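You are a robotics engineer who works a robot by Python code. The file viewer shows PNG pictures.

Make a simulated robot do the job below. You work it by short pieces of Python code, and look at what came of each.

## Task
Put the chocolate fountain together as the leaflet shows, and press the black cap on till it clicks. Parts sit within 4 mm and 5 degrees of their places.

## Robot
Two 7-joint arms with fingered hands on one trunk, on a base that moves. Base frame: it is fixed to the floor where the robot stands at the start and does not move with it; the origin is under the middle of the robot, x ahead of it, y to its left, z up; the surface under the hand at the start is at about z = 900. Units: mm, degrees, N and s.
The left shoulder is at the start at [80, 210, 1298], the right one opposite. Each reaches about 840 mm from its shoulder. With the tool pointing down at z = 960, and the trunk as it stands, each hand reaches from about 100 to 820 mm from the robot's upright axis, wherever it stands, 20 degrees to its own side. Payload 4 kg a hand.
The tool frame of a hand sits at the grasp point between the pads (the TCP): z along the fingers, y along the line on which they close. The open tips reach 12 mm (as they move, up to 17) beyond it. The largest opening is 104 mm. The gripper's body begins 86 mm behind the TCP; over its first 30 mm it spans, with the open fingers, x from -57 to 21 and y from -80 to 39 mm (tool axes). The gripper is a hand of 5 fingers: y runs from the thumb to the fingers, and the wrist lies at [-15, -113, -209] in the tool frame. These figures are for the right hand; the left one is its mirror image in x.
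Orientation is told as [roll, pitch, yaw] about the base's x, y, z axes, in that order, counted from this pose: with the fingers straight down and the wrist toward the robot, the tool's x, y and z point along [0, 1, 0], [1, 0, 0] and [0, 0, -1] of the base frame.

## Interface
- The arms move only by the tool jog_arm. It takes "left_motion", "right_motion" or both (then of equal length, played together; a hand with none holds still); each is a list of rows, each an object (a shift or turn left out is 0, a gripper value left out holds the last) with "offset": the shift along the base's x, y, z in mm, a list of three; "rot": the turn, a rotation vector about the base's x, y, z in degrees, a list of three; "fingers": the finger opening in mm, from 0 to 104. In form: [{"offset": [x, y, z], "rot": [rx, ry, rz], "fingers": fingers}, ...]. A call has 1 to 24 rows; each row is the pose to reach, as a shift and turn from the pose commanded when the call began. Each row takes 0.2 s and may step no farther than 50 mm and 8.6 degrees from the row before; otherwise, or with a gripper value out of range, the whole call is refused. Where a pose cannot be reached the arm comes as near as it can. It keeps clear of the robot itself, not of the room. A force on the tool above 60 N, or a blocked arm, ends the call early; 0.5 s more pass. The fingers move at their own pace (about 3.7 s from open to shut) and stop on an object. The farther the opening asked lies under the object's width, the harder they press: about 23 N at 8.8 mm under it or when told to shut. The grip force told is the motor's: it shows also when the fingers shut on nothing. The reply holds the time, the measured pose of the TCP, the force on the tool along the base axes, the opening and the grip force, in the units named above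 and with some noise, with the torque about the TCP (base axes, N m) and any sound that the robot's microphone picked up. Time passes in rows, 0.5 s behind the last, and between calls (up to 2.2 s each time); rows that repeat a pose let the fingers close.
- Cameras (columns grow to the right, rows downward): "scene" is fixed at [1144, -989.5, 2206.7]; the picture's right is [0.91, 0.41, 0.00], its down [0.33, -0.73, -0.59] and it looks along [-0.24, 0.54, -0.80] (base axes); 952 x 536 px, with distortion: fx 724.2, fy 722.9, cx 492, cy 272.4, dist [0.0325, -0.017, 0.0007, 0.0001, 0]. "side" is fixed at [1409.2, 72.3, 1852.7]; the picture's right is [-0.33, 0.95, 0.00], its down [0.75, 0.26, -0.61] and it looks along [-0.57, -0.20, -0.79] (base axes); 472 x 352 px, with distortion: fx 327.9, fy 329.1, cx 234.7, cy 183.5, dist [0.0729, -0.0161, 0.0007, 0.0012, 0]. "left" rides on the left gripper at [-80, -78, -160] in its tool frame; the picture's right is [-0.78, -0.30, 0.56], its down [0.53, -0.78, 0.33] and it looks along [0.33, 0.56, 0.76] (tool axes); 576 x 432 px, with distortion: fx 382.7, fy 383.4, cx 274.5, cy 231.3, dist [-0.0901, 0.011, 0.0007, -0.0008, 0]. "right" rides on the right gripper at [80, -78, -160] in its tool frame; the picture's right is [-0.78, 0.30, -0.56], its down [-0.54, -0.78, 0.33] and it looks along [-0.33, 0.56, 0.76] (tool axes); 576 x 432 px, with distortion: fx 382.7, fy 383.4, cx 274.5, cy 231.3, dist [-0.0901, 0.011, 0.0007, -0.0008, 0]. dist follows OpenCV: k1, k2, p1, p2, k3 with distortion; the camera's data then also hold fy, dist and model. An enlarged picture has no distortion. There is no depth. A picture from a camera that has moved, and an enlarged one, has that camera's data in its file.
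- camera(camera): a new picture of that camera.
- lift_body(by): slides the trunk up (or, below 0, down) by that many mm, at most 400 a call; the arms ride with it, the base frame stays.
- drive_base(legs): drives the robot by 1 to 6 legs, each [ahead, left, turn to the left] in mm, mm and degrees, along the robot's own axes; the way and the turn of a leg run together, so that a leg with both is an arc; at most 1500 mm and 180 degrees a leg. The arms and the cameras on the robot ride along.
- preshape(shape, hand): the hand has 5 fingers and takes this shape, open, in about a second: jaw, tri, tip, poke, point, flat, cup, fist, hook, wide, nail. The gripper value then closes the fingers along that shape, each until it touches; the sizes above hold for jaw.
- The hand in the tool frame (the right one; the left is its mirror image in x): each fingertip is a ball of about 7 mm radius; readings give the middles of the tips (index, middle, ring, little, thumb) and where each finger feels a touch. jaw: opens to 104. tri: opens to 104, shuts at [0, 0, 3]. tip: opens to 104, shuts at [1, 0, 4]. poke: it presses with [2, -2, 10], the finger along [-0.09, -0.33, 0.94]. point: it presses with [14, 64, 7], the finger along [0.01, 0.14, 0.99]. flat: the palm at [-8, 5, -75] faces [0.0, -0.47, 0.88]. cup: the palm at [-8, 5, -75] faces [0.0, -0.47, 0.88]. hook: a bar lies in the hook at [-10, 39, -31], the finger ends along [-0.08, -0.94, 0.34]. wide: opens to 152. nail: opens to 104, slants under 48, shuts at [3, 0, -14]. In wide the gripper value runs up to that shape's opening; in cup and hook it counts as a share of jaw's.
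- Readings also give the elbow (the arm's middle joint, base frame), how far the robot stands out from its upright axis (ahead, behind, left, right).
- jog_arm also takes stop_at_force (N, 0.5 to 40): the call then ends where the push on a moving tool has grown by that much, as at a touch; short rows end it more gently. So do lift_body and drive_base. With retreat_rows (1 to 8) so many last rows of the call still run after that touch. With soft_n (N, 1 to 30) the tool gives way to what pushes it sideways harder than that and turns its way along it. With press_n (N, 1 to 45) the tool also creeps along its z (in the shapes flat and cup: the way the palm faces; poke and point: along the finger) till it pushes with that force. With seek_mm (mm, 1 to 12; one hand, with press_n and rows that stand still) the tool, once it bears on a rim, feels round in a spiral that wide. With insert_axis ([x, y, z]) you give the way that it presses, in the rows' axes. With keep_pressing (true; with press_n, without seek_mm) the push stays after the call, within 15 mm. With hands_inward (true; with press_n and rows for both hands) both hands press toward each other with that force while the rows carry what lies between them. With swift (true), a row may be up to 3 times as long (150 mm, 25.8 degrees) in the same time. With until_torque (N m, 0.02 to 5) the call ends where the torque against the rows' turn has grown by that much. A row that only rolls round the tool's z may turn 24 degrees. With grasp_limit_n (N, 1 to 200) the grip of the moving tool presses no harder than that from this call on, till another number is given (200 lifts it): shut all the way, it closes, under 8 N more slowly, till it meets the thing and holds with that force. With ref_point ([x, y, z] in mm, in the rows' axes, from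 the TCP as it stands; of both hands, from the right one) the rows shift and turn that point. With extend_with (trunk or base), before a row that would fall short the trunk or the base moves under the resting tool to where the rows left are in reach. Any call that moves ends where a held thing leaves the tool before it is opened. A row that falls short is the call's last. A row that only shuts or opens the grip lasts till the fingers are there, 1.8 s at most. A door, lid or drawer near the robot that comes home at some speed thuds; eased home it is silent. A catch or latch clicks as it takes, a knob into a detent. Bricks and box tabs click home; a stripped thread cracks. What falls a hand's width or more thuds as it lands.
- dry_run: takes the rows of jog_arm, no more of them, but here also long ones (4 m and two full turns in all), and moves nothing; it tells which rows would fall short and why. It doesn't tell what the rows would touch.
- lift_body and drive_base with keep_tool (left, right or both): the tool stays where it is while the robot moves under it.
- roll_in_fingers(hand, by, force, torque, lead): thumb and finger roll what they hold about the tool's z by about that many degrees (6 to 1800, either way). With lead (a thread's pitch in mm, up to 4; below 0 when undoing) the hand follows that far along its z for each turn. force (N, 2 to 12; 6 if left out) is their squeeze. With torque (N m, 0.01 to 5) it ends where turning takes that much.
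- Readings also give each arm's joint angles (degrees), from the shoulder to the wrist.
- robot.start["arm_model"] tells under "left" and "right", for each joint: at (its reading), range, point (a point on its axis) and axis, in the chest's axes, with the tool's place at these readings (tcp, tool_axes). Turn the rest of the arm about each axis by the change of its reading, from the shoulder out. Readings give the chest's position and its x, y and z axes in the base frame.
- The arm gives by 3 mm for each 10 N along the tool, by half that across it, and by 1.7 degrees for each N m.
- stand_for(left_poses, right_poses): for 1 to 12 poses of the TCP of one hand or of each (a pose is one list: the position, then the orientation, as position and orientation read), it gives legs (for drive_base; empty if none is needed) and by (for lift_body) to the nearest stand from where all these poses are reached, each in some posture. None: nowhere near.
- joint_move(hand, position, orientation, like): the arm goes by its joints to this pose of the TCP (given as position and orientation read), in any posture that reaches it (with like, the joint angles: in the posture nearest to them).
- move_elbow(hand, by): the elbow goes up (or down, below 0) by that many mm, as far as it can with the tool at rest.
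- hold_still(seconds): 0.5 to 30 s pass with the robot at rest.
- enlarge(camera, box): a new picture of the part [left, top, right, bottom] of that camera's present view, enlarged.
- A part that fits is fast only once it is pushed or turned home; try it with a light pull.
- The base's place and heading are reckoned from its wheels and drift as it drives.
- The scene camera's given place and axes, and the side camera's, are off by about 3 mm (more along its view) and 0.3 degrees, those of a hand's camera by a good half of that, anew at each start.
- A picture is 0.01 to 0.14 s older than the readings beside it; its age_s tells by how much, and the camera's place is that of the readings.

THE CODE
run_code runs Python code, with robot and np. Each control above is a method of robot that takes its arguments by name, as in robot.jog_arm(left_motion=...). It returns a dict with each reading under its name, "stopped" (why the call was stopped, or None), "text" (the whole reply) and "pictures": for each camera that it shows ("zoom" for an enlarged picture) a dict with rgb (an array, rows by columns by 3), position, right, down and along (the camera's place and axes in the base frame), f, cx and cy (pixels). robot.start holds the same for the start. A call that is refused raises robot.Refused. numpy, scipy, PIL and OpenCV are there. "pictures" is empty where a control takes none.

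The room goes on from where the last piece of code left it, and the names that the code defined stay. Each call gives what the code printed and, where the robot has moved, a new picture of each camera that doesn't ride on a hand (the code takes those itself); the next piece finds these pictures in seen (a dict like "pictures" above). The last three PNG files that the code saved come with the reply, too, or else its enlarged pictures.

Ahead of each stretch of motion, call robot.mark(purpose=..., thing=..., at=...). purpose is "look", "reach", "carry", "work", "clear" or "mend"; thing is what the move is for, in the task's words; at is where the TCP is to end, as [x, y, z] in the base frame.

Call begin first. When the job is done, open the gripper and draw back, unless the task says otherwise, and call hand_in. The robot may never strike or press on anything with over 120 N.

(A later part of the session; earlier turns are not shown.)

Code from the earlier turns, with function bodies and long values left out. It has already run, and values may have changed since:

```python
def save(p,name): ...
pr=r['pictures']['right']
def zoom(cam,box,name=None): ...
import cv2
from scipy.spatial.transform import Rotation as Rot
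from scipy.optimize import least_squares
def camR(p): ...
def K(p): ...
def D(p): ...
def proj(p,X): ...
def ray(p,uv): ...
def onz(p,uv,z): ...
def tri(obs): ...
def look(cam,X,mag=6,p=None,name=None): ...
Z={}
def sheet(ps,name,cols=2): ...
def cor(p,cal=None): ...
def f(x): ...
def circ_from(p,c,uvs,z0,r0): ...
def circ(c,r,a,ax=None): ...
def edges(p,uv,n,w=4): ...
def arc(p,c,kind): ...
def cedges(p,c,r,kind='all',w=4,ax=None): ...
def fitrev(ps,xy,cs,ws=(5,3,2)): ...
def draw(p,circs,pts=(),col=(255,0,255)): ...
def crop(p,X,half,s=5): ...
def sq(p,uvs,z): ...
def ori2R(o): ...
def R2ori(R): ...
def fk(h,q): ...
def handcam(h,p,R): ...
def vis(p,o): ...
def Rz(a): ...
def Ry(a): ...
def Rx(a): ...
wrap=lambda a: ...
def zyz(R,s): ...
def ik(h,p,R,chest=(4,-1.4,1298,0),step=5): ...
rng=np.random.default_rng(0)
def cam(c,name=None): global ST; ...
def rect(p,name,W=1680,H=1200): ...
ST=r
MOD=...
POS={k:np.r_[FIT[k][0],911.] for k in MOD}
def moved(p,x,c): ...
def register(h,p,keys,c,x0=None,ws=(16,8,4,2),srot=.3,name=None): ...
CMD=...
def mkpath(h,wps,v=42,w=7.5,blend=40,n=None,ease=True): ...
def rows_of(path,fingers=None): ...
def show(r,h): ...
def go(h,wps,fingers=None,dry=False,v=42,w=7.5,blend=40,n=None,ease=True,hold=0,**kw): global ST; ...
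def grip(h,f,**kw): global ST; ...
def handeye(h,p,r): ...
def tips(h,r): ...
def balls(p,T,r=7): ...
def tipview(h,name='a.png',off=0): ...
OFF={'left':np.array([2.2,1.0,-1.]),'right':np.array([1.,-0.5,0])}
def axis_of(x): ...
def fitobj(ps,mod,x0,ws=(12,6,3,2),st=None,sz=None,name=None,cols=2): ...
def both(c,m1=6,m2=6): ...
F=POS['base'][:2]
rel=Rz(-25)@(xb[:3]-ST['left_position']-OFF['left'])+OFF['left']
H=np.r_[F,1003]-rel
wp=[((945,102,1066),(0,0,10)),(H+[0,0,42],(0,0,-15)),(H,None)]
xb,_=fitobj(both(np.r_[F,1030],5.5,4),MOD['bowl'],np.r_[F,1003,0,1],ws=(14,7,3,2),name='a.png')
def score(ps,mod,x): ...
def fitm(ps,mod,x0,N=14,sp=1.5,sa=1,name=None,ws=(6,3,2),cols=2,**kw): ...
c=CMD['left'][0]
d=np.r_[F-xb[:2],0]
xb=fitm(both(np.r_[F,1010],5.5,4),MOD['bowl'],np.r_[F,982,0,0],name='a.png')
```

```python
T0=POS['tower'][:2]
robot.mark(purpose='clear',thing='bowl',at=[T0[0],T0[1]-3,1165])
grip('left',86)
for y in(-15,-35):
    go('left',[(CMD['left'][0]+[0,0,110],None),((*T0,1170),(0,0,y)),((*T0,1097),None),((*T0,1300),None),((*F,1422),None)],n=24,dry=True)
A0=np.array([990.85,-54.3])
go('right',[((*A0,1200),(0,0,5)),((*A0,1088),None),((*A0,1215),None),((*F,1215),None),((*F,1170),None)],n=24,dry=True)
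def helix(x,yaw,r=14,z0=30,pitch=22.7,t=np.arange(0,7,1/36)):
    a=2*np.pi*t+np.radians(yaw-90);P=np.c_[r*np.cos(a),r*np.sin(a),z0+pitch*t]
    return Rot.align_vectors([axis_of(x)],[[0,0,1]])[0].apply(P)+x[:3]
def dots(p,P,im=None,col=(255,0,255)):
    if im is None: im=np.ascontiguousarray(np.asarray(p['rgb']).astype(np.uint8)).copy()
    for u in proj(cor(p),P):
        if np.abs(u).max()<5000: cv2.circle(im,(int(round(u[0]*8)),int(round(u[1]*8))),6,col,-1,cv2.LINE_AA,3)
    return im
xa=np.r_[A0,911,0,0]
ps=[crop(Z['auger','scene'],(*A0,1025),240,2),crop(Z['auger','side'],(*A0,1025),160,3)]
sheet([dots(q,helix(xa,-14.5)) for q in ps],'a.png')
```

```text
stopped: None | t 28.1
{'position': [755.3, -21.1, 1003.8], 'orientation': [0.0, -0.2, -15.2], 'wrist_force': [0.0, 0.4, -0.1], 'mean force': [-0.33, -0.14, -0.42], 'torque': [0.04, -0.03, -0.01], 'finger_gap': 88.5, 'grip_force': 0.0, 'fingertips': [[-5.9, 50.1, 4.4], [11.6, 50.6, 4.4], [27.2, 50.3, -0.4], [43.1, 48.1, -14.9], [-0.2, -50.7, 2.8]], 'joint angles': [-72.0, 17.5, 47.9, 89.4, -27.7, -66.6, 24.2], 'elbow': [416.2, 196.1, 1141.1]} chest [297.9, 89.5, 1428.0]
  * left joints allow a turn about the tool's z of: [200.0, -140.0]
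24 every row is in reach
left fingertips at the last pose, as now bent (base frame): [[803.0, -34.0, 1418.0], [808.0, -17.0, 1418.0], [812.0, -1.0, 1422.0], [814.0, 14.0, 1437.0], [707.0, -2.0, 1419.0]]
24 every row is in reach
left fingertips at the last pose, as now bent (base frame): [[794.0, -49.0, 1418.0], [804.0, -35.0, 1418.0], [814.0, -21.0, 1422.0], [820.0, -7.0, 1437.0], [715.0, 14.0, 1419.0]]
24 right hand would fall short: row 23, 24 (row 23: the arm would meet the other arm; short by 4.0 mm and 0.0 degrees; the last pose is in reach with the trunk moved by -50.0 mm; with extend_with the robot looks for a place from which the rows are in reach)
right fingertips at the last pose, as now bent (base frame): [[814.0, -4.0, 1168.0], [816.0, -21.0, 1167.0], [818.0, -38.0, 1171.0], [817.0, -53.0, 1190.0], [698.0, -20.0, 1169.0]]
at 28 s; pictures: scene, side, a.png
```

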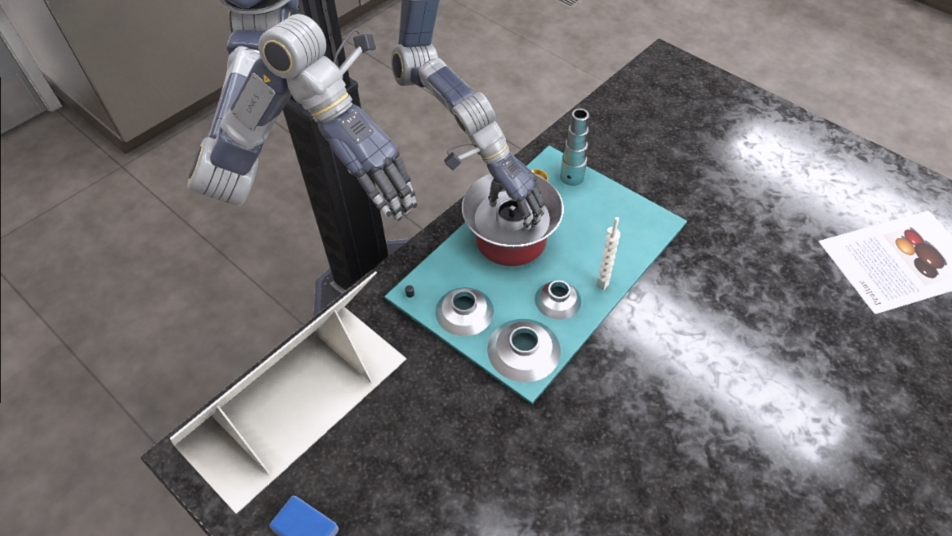

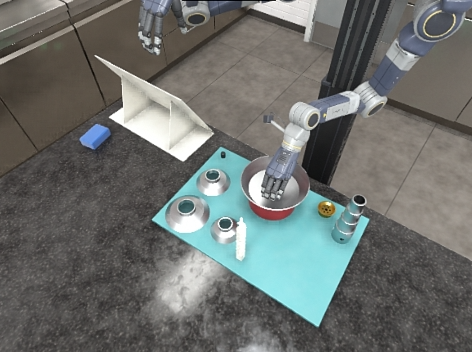

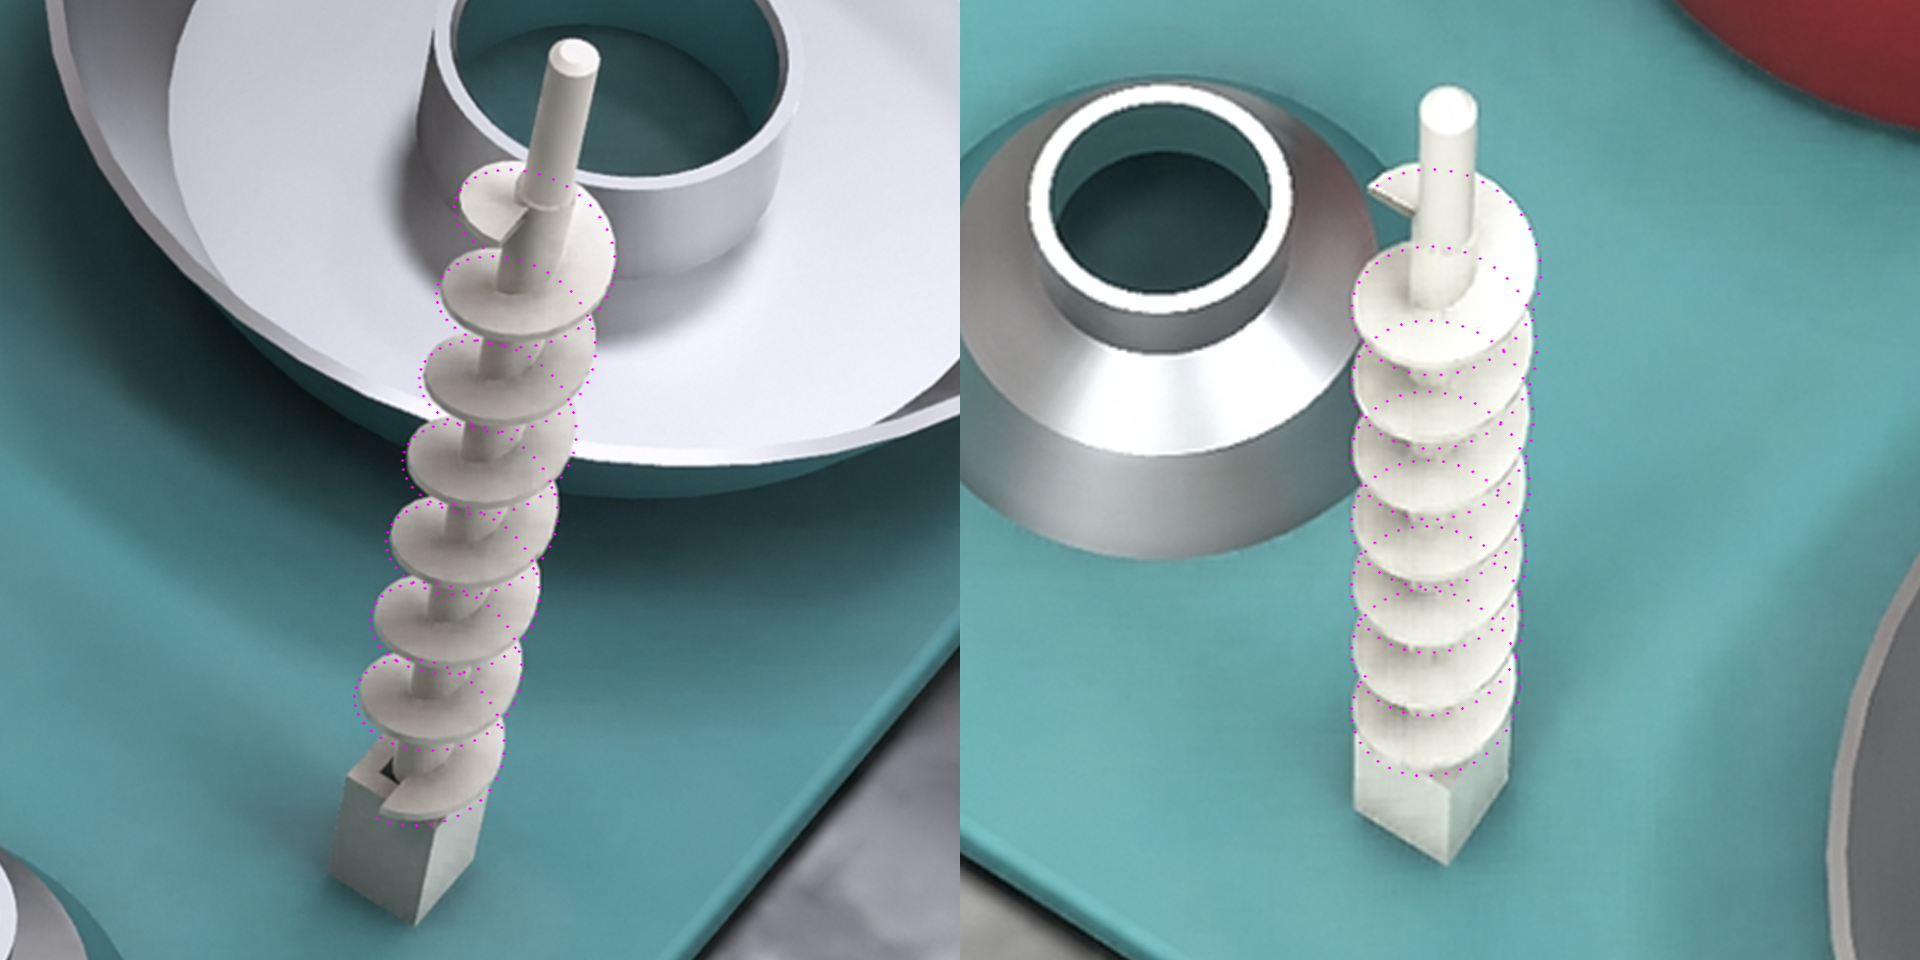

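```python
def go2(wl,wr,fl=None,fr=None,dry=False,v=42,n=None,blend=40):
    global ST
    if n is None: n=max(len(mkpath('left',wl,v)[0]),len(mkpath('right',wr,v)[0]))
    a=mkpath('left',wl,n=n,blend=blend);b=mkpath('right',wr,n=n,blend=blend);kw=dict(left_motion=rows_of(a[0],fl),right_motion=rows_of(b[0],fr))
    if dry: t=robot.dry_run(**kw)['text'];print(n,t);return 'every row' in t
    r=robot.jog_arm(**kw);ST=r
    for h,m in(('left',a),('right',b)):
        show(r,h);CMD[h]=[m[1],m[2]] if not r['stopped'] else [np.array(r[h+'_position']),ori2R(r[h+'_orientation'])];print('read-cmd',np.array(r[h+'_position'])-m[1])
    return r
Rt=ori2R([0,0,-48]);GT=np.r_[T0,1095]-Rt@[2.5,0.8,0]-OFF['left']
Ra=ori2R([0,0,5]);GA=np.r_[A0,1088]-Ra@[-2.5,0.9,0]-OFF['right']
go('left',[(CMD['left'][0]+[0,0,140],None),(GT+[0,0,65],Rt),(GT,None),((*T0,1300),None),((*F,1422),None)],n=24,dry=True)
wl=[(CMD['left'][0]+[0,0,150],None),(GT+[0,0,65],Rt)];wr=[(GA+[0,0,130],Ra),(GA+[0,0,75],None)]
if go2(wl,wr,62,54,dry=True):
    robot.mark(purpose='reach',thing='auger',at=GA.tolist())
    go2(wl,wr,62,54)
    p=cam('right','r.png');q=cam('left','l.png')
```

```text
24 every row is in reach
left fingertips at the last pose, as now bent (base frame): [[786.0, -56.0, 1418.0], [798.0, -45.0, 1418.0], [811.0, -34.0, 1422.0], [821.0, -22.0, 1437.0], [722.0, 23.0, 1419.0]]
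14 every row is in reach
left fingertips at the last pose, as now bent (base frame): [[840.0, 183.0, 1157.0], [852.0, 195.0, 1157.0], [865.0, 206.0, 1161.0], [875.0, 218.0, 1176.0], [776.0, 262.0, 1158.0]]
right fingertips at the last pose, as now bent (base frame): [[1045.0, -39.0, 1161.0], [1047.0, -55.0, 1160.0], [1049.0, -72.0, 1164.0], [1048.0, -87.0, 1183.0], [929.0, -55.0, 1162.0]]
stopped: None | t 32.0
{'position': [811.3, 226.2, 1161.5], 'orientation': [-0.2, -0.1, -48.0], 'wrist_force': [-0.4, 0.7, -0.5], 'torque': [0.02, -0.01, -0.02], 'finger_gap': 64.8, 'grip_force': 0.1, 'fingertips': [[-6.0, 37.5, 3.3], [11.2, 38.3, 4.7], [27.4, 38.3, 0.8], [43.0, 40.7, -11.9], [0.3, -39.3, 3.3]], 'joint angles': [-17.6, 37.8, 52.5, 107.0, 5.0, -115.4, -63.2], 'elbow': [564.0, 169.0, 1184.0]} chest [298.4, 92.1, 1427.7]
  * left joints allow a turn about the tool's z of: [0.0, -240.0]
  * right joints allow a turn about the tool's z of: [50.0, -40.0]
read-cmd [-0.35  3.08  0.5 ]
stopped: None | t 32.0
{'position': [987.4, -49.9, 1165.1], 'orientation': [-0.1, 0.1, 4.9], 'wrist_force': [-0.4, -0.4, 0.9], 'torque': [-0.03, 0.0, 0.02], 'finger_gap': 53.1, 'grip_force': 0.0, 'fingertips': [[6.6, 34.4, 4.4], [-11.3, 34.2, 3.8], [-27.1, 35.1, -0.4], [-42.6, 36.3, -11.2], [0.2, -35.9, 3.1]], 'joint angles': [-4.5, 76.3, -63.2, 35.8, 48.5, -58.4, 19.5], 'elbow': [601.3, -198.7, 1350.1]} chest [298.4, 92.1, 1427.7]
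  * left joints allow a turn about the tool's z of: [0.0, -240.0]
  * right joints allow a turn about the tool's z of: [50.0, -40.0]
read-cmd [-1.34  1.49  2.1 ]
at 32 s; pictures: scene, side, r.png, l.png
```

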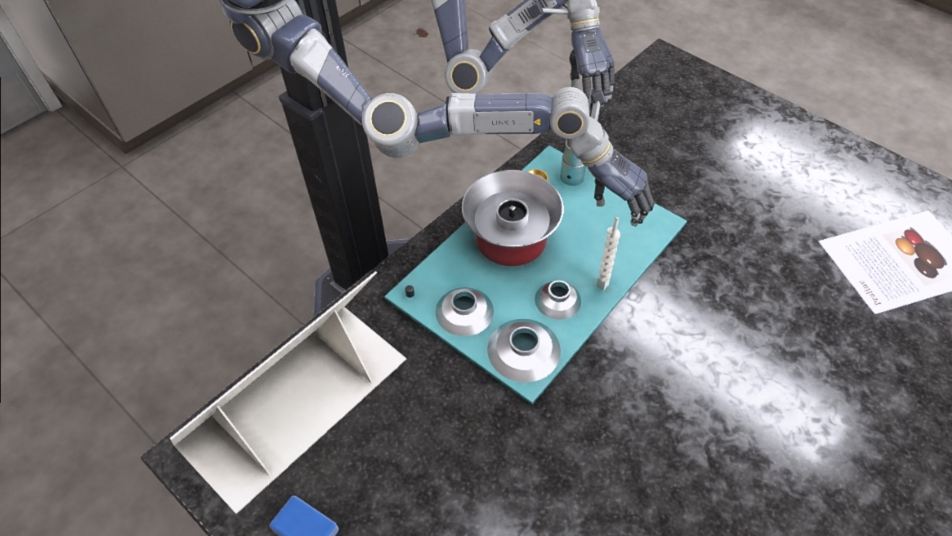

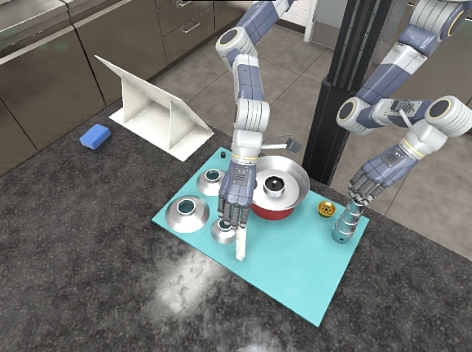

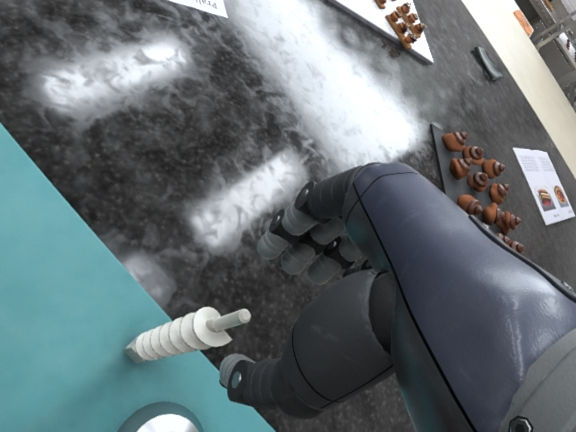

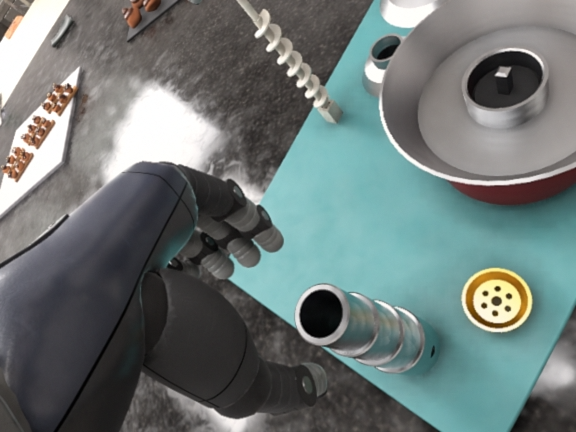

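```python
def Robj(x): return Rot.align_vectors([axis_of(x)],[[0,0,1]])[0].as_matrix()@Rz(x[5])
def aug_model(p,x,zr=(0,226)):
    c=Robj(x).T@(p['position']-x[:3]);a0=np.arctan2(c[1],c[0]);P=[];T=[]
    for s in(-1,1):
        for zz in np.arange(194,224,1.): P.append([4.1*np.cos(a0+s*np.pi/2),4.1*np.sin(a0+s*np.pi/2),zz]);T.append([0,0,1])
    for a in a0+np.radians(np.arange(100,261,10)): P.append([4.1*np.cos(a),4.1*np.sin(a),225]);T.append([-np.sin(a),np.cos(a),0])
    for t in np.arange(0,7,1/40):
        a=2*np.pi*t-np.pi/2;d=abs(wrap(np.degrees(a-a0)))
        if d<115 or t>6.2: P.append([13.5*np.cos(a),13.5*np.sin(a),(30 if d<90 else 32)+22.75*t]);T.append([-13.5*np.sin(a),13.5*np.cos(a),3.6])
    for k in range(4):
        R=Rz(90*k)
        if (R@[1,0,0])@c>20:
            for u in np.arange(-8,8.1,1): P.append(R@[9.55,u,0]);T.append(R@[0,1,0])
            for s in(-1,1):
                for zz in np.arange(2,22,1.5): P.append(R@[9.55,9.55*s,zz]);T.append([0,0,1])
    P=np.array(P);T=np.array(T,float);m=(P[:,2]>=zr[0])&(P[:,2]<=zr[1])
    return P[m],(T/np.linalg.norm(T,axis=1,keepdims=True))[m]
def fitgen(ps,model,x0,free=(0,1,2,3,4,5),N=10,sp=(1.5,1.5,1.5,.5,.5,2),ws=(8,4,2),name=None,cols=3,zrs=None):
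    free=list(free);res=[];zrs=zrs or [(0,300)]*len(ps)
    def E(x,w):
        o=[]
        for p,zr in zip(ps,zrs):
            q=cor(p);P,T=model(q,x,zr);R=Robj(x);uv=proj(q,P@R.T+x[:3]);d=proj(q,(P+.1*T)@R.T+x[:3])-uv
            n=np.c_[d[:,1],-d[:,0]];n/=np.linalg.norm(n,axis=1,keepdims=True);e,ok=edges(p,uv,n,w)
            if ok.any(): o.append((q,P[ok],e[ok],n[ok]))
        return o
    def res_(x,o): R=Robj(x);return np.concatenate([((proj(q,P@R.T+x[:3])-e)*n).sum(1) for q,P,e,n in o])
    for i in range(N):
        x=np.array(x0,float);x[free]+=(i>0)*(rng.normal(size=6)*sp)[free]
        for w in ws:
            o=E(x,w)
            def g(y): xx=x.copy();xx[free]=y;return res_(xx,o)
            x[free]=least_squares(g,x[free],loss='cauchy',f_scale=max(.7,w/4)).x
        res.append((np.exp(-res_(x,E(x,2.5))**2/.8).sum(),x))
    res.sort(key=lambda t:-t[0]);x=res[0][1];print('fit',x,[int(t[0]) for t in res[:6]])
    if name: sheet([dots(p,model(cor(p),x,zr)[0]@Robj(x).T+x[:3]) for p,zr in zip(ps,zrs)],name,cols)
    return x
xa0=fitgen([Z['auger','scene'],Z['auger','side']],aug_model,np.r_[A0,911,0,0,-14.5])
zq=look('right',(*A0,1080),2.5,p)
xh=fitgen([zq],aug_model,xa0,free=(0,1,2),ws=(16,8,4,2),N=20,name='b.png')
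print('world-given',xa0[:3]-xh[:3],handeye('right',p,ST)[0],handeye('right',pr,robot.start)[0])
tipview('right',off=OFF['right'])
```

```text
fit [991.03 -54.53 911.9   -0.01  -0.   -14.72] [576, 576, 575, 575, 575, 575]
fit [988.3  -54.77 910.24  -0.01  -0.   -14.72] [232, 232, 231, 231, 231, 231]
world-given [2.73 0.25 1.66] [  80.25  -77.99 -161.  ] [  79.28  -78.56 -160.19]
at 32 s; pictures: b.png, a.png, h_a.png
```

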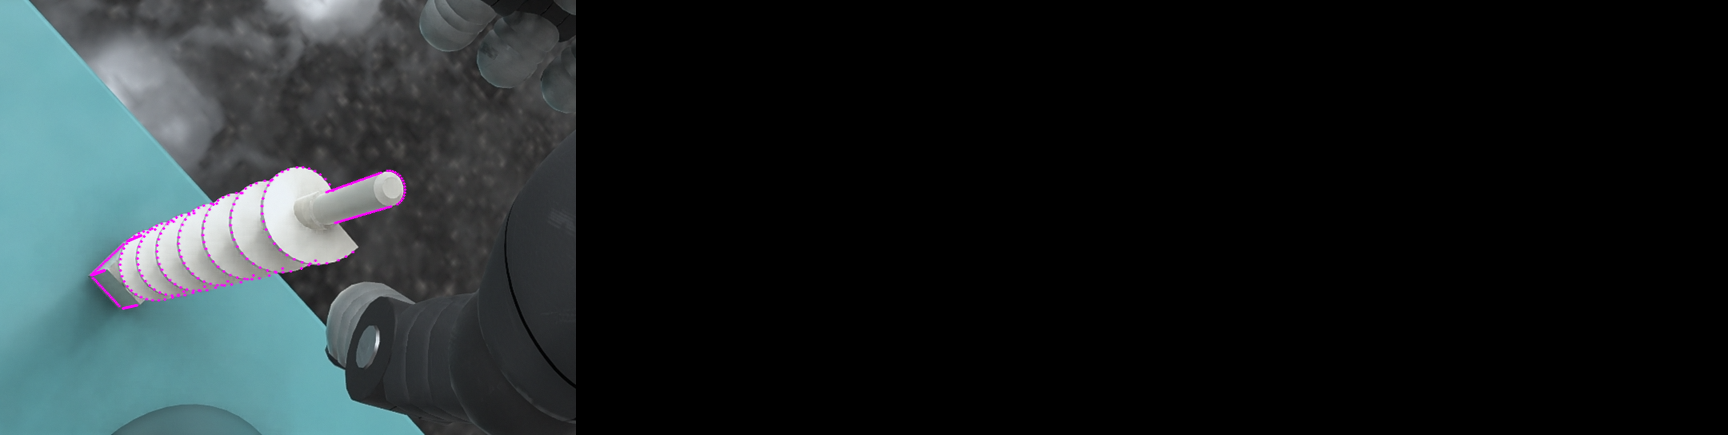

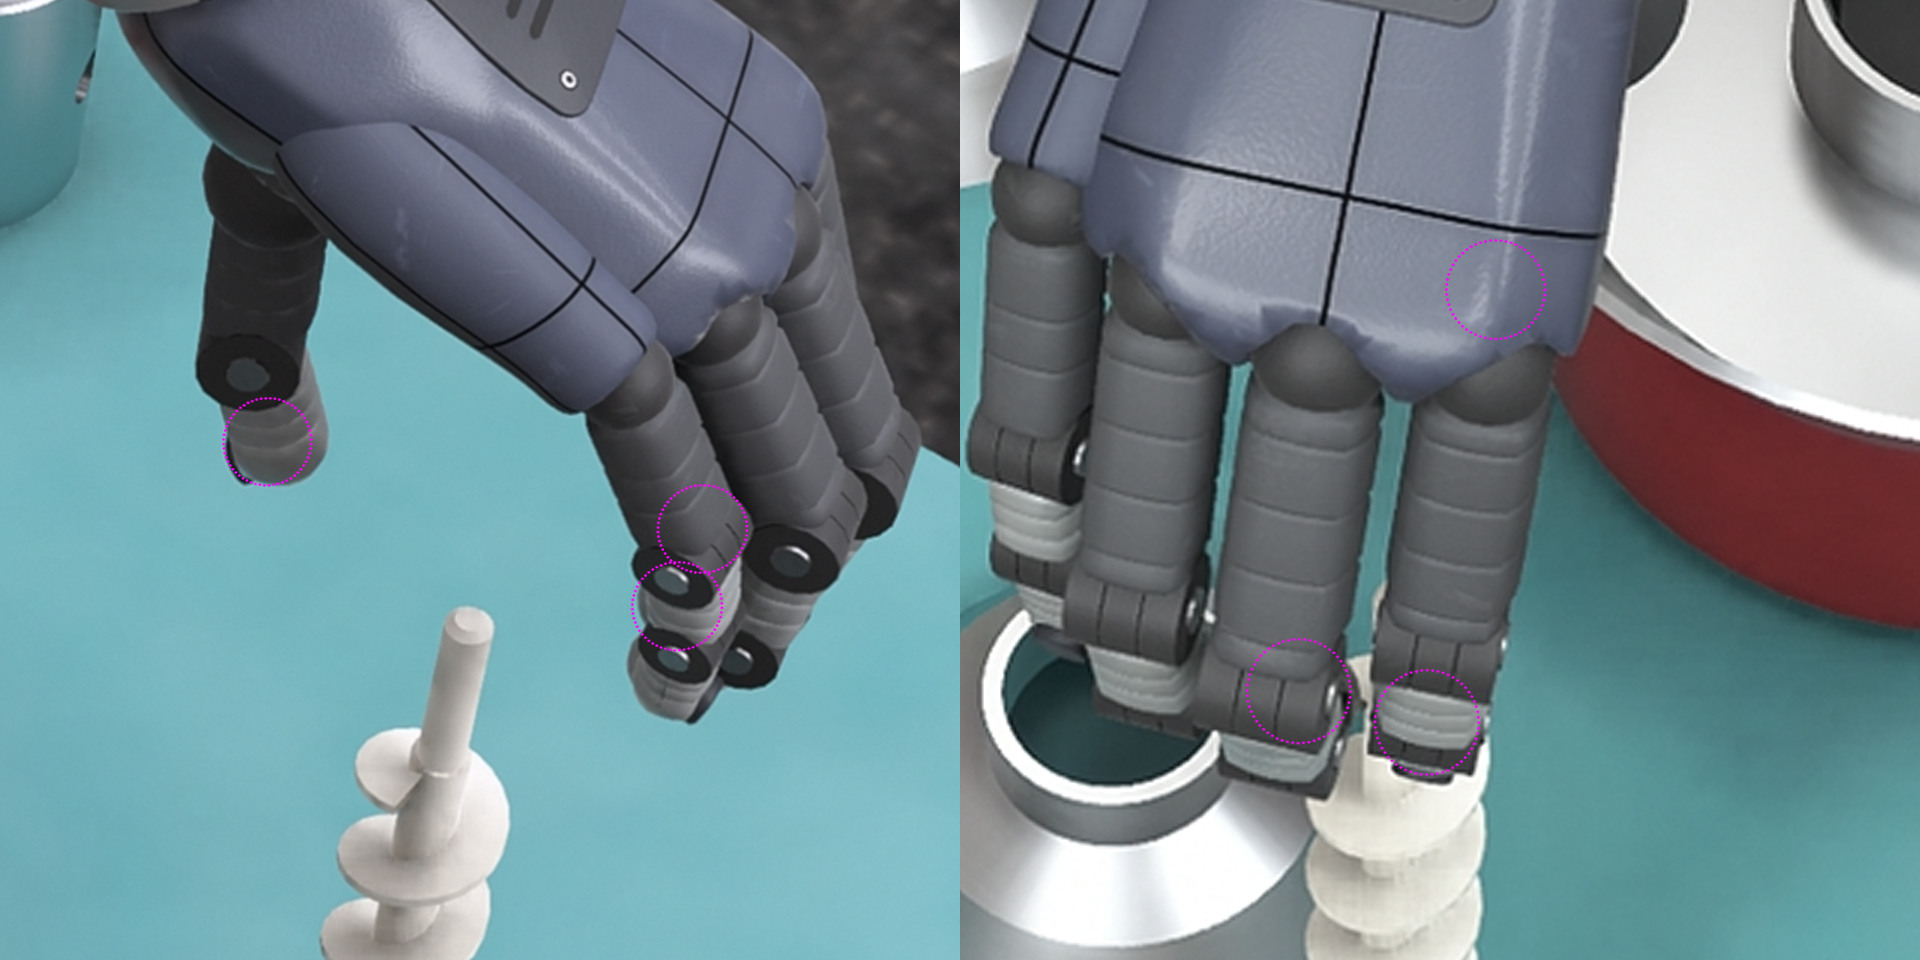

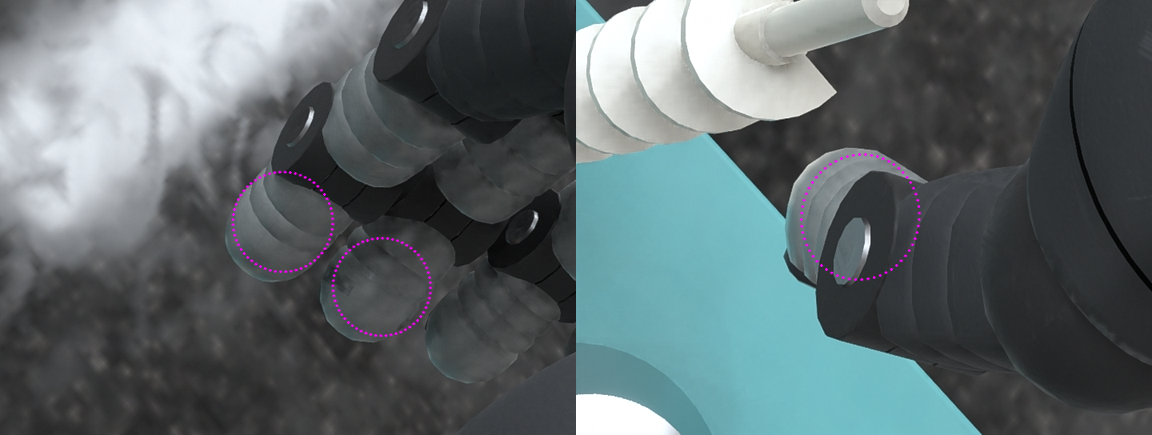

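```python
OFF['right']=np.array([2.3,.3,0])
c=CMD['right'][0]
go('right',[(c+[1.0,-2.6,-75.5],None)],v=26,fingers=44)
p=cam('right','r.png');zq=look('right',(*A0,1080),2,p)
xh=fitgen([zq],aug_model,xa0-[2,0,1,0,0,0],free=(0,1,2),ws=(16,8,4,2),N=20,name='b.png')
def intool(h,X,p,r=None):
    r=r or ST;R=ori2R(r[h+'_orientation']);return R.T@(np.array(X)-p['position'])+[80 if h=='right' else -80,-78,-160]
print('world-given',xa0[:3]-xh[:3],'in tool',intool('right',xh[:3]+[0,0,174],p),Ra.T@(xa0[:3]+[0,0,174]-ST['right_position']-OFF['right']))
```

```text
stopped: None | t 33.3
{'position': [989.0, -52.1, 1089.0], 'orientation': [-0.2, 0.2, 4.9], 'wrist_force': [0.0, -0.2, -0.2], 'torque': [-0.05, -0.01, 0.0], 'finger_gap': 44.6, 'grip_force': 0.2, 'fingertips': [[5.4, 28.8, 3.9], [-11.2, 29.1, 3.7], [-27.5, 29.6, 0.2], [-41.4, 32.7, -12.1], [0.1, -29.4, 3.5]], 'joint angles': [-7.5, 70.2, -62.7, 28.3, 46.6, -48.9, 17.3], 'elbow': [590.5, -182.8, 1316.9]} chest [298.6, 92.4, 1427.7]
  * right joints allow a turn about the tool's z of: [40.0, -20.0]
read-cmd [-0.74  1.89  1.5 ]
fit [988.97 -56.72 912.01  -0.01  -0.   -14.72] [224, 224, 224, 224, 224, 224]
world-given [ 2.05  2.2  -0.11] in tool [-3.63 -0.57  3.01] [-2.69 -0.51  3.1 ]
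at 33 s; pictures: scene, side, r.png, b.png
```

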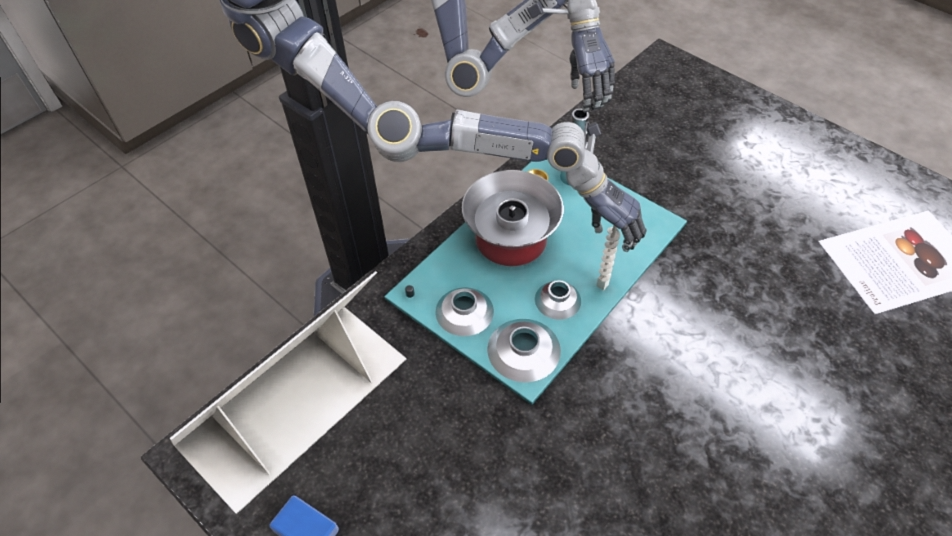

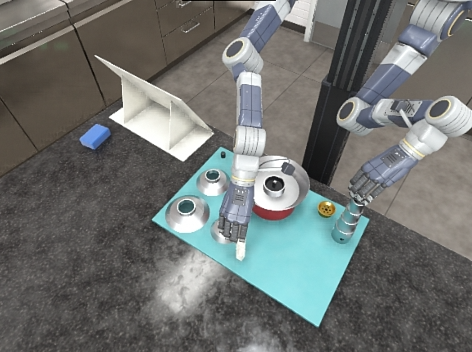

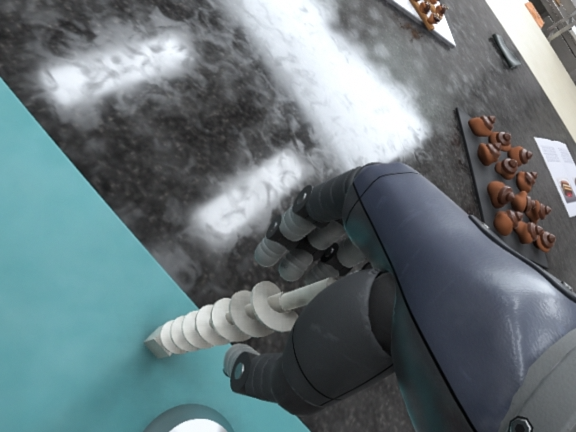

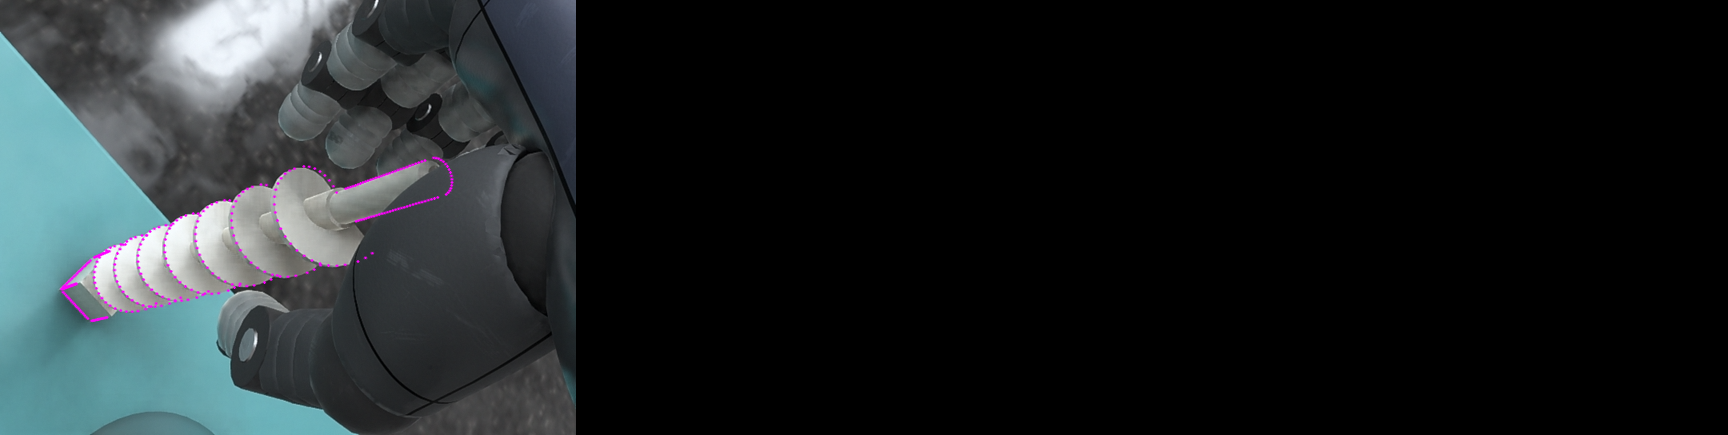

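```python
grip('right',10,grasp_limit_n=5)
p=cam('right','r.png');q=cam('left')
ps=both((*A0,1025))+[look('left',(*A0,1030),3,q)]
xa=fitgen(ps,aug_model,xa0,name='a.png',zrs=[(0,160),(0,140),(0,160)],cols=2)
```

```text
stopped: None | t 34.5
{'position': [989.2, -52.1, 1089.1], 'orientation': [-0.1, 0.2, 4.9], 'wrist_force': [-0.4, -0.1, -0.7], 'mean force': [0.09, 0.13, 0.03], 'torque': [0.02, 0.01, -0.03], 'finger_gap': 20.8, 'grip_force': 2.9, 'fingertips': [[6.1, 15.0, 3.9], [-11.2, 18.2, 4.1], [-27.2, 10.1, 1.4], [-42.9, 11.8, -11.7], [0.0, -19.3, 3.1]], 'touch': [[2.6, 10.5, 4.1], [-8.8, 12.2, 2.8], None, None, [-0.6, -12.8, 2.7]], 'joint angles': [-7.5, 70.2, -62.7, 28.3, 46.6, -48.9, 17.3], 'elbow': [590.5, -182.8, 1316.9]} chest [298.7, 92.3, 1427.7]
  * right joints allow a turn about the tool's z of: [40.0, -20.0]
fit [990.99 -54.45 911.62  -0.24  -0.03 -16.42] [381, 326, 325, 324, 323, 323]
at 35 s; pictures: scene, side, r.png, a.png
```

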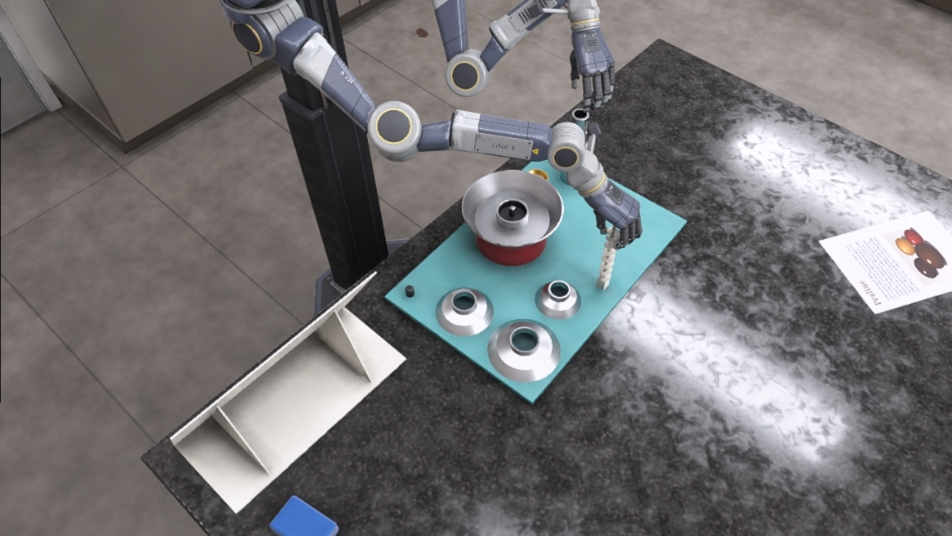

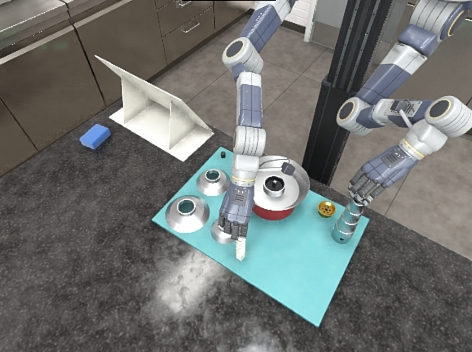

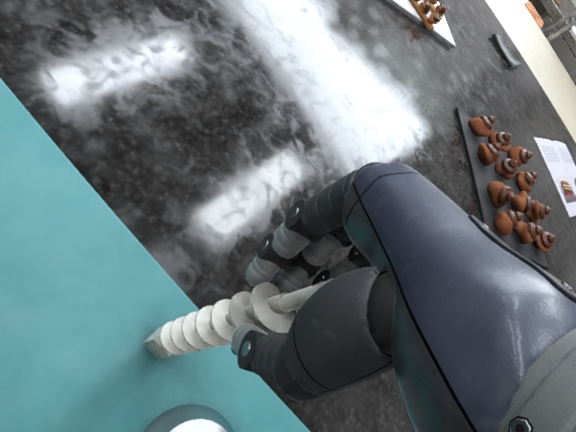

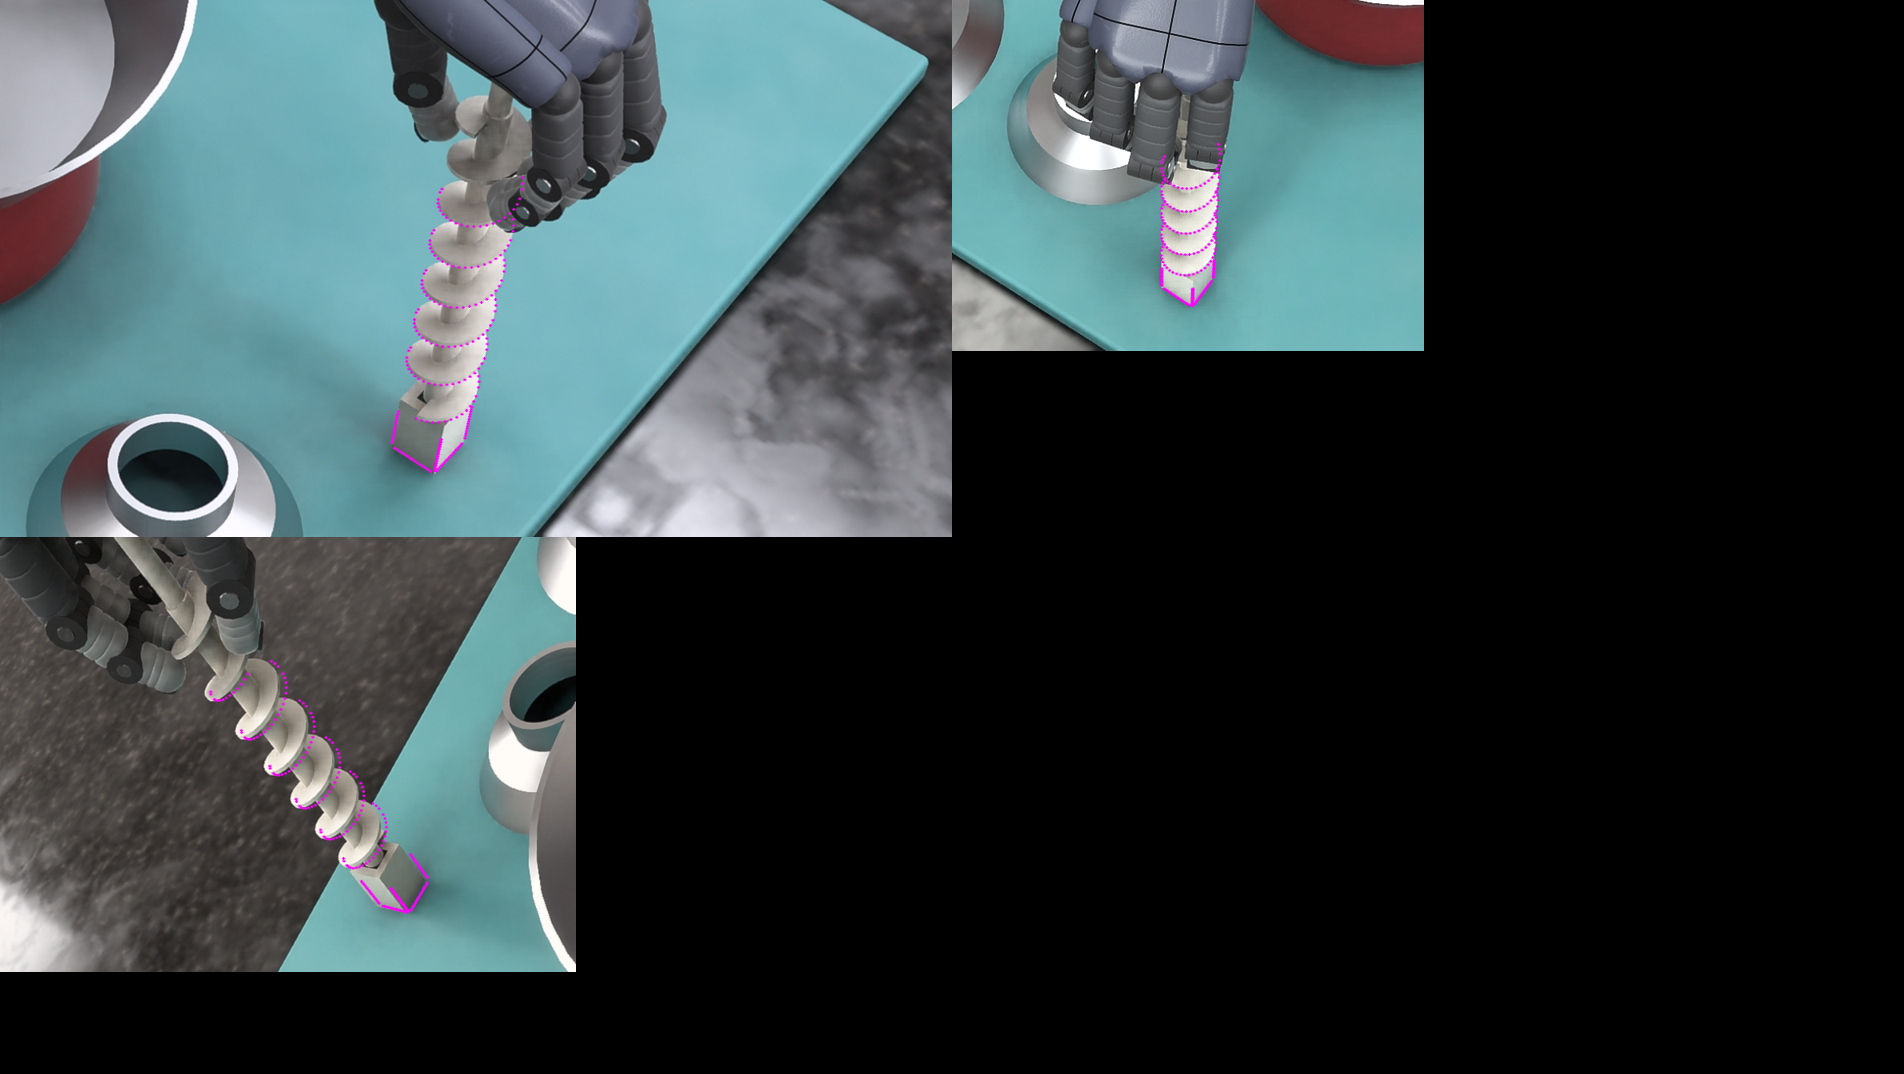

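```python
c=CMD['right'][0];H=c+np.r_[F,1031]-np.r_[xa[:2],911]
wp=[(c+[0,0,140],None),(H+[0,0,20],(0,0,6.5)),(H,None)]
go('right',wp,v=32,blend=45,dry=True)
robot.mark(purpose='carry',thing='auger',at=(H-[0,0,37]).tolist())
go('right',wp,v=32,blend=45,grasp_limit_n=7)
p=cam('right','r.png');q=cam('left','l.png')
ps=both((*F,1110))
xa=fitgen(ps,aug_model,np.r_[F,1032,0,0,-14.7],name='a.png',zrs=[(0,160),(0,140)],cols=2,ws=(14,7,4,2),N=16)
```

```text
14 every row is in reach
right fingertips at the last pose, as now bent (base frame): [[769.0, -7.0, 1205.0], [774.0, -23.0, 1205.0], [768.0, -40.0, 1208.0], [772.0, -56.0, 1221.0], [736.0, -17.0, 1206.0]]
stopped: None | t 37.8
{'position': [755.2, -15.7, 1208.9], 'orientation': [0.0, 0.2, 6.3], 'wrist_force': [0.3, 0.1, -0.6], 'torque': [0.0, 0.03, 0.01], 'finger_gap': 17.8, 'grip_force': 5.0, 'fingertips': [[6.1, 15.0, 3.9], [-10.2, 17.0, 4.3], [-26.5, 8.8, 0.9], [-42.9, 11.8, -11.7], [0.0, -19.3, 3.1]], 'touch': [[2.9, 9.8, 3.7], [-8.7, 12.3, 3.5], None, None, [-0.5, -14.2, 3.1]], 'joint angles': [18.9, 66.1, -72.0, 104.6, 39.5, -89.7, 50.8], 'elbow': [533.0, -296.4, 1303.3]} chest [298.1, 91.9, 1428.0]
  * right joints allow a turn about the tool's z of: [140.0, -200.0]
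read-cmd [-1.16  0.55  1.4 ]
fit [ 758.71  -15.34 1031.49   -0.66   -1.05  -14.63] [333, 333, 333, 333, 333, 333]
at 38 s; pictures: scene, side, r.png, l.png, a.png
```

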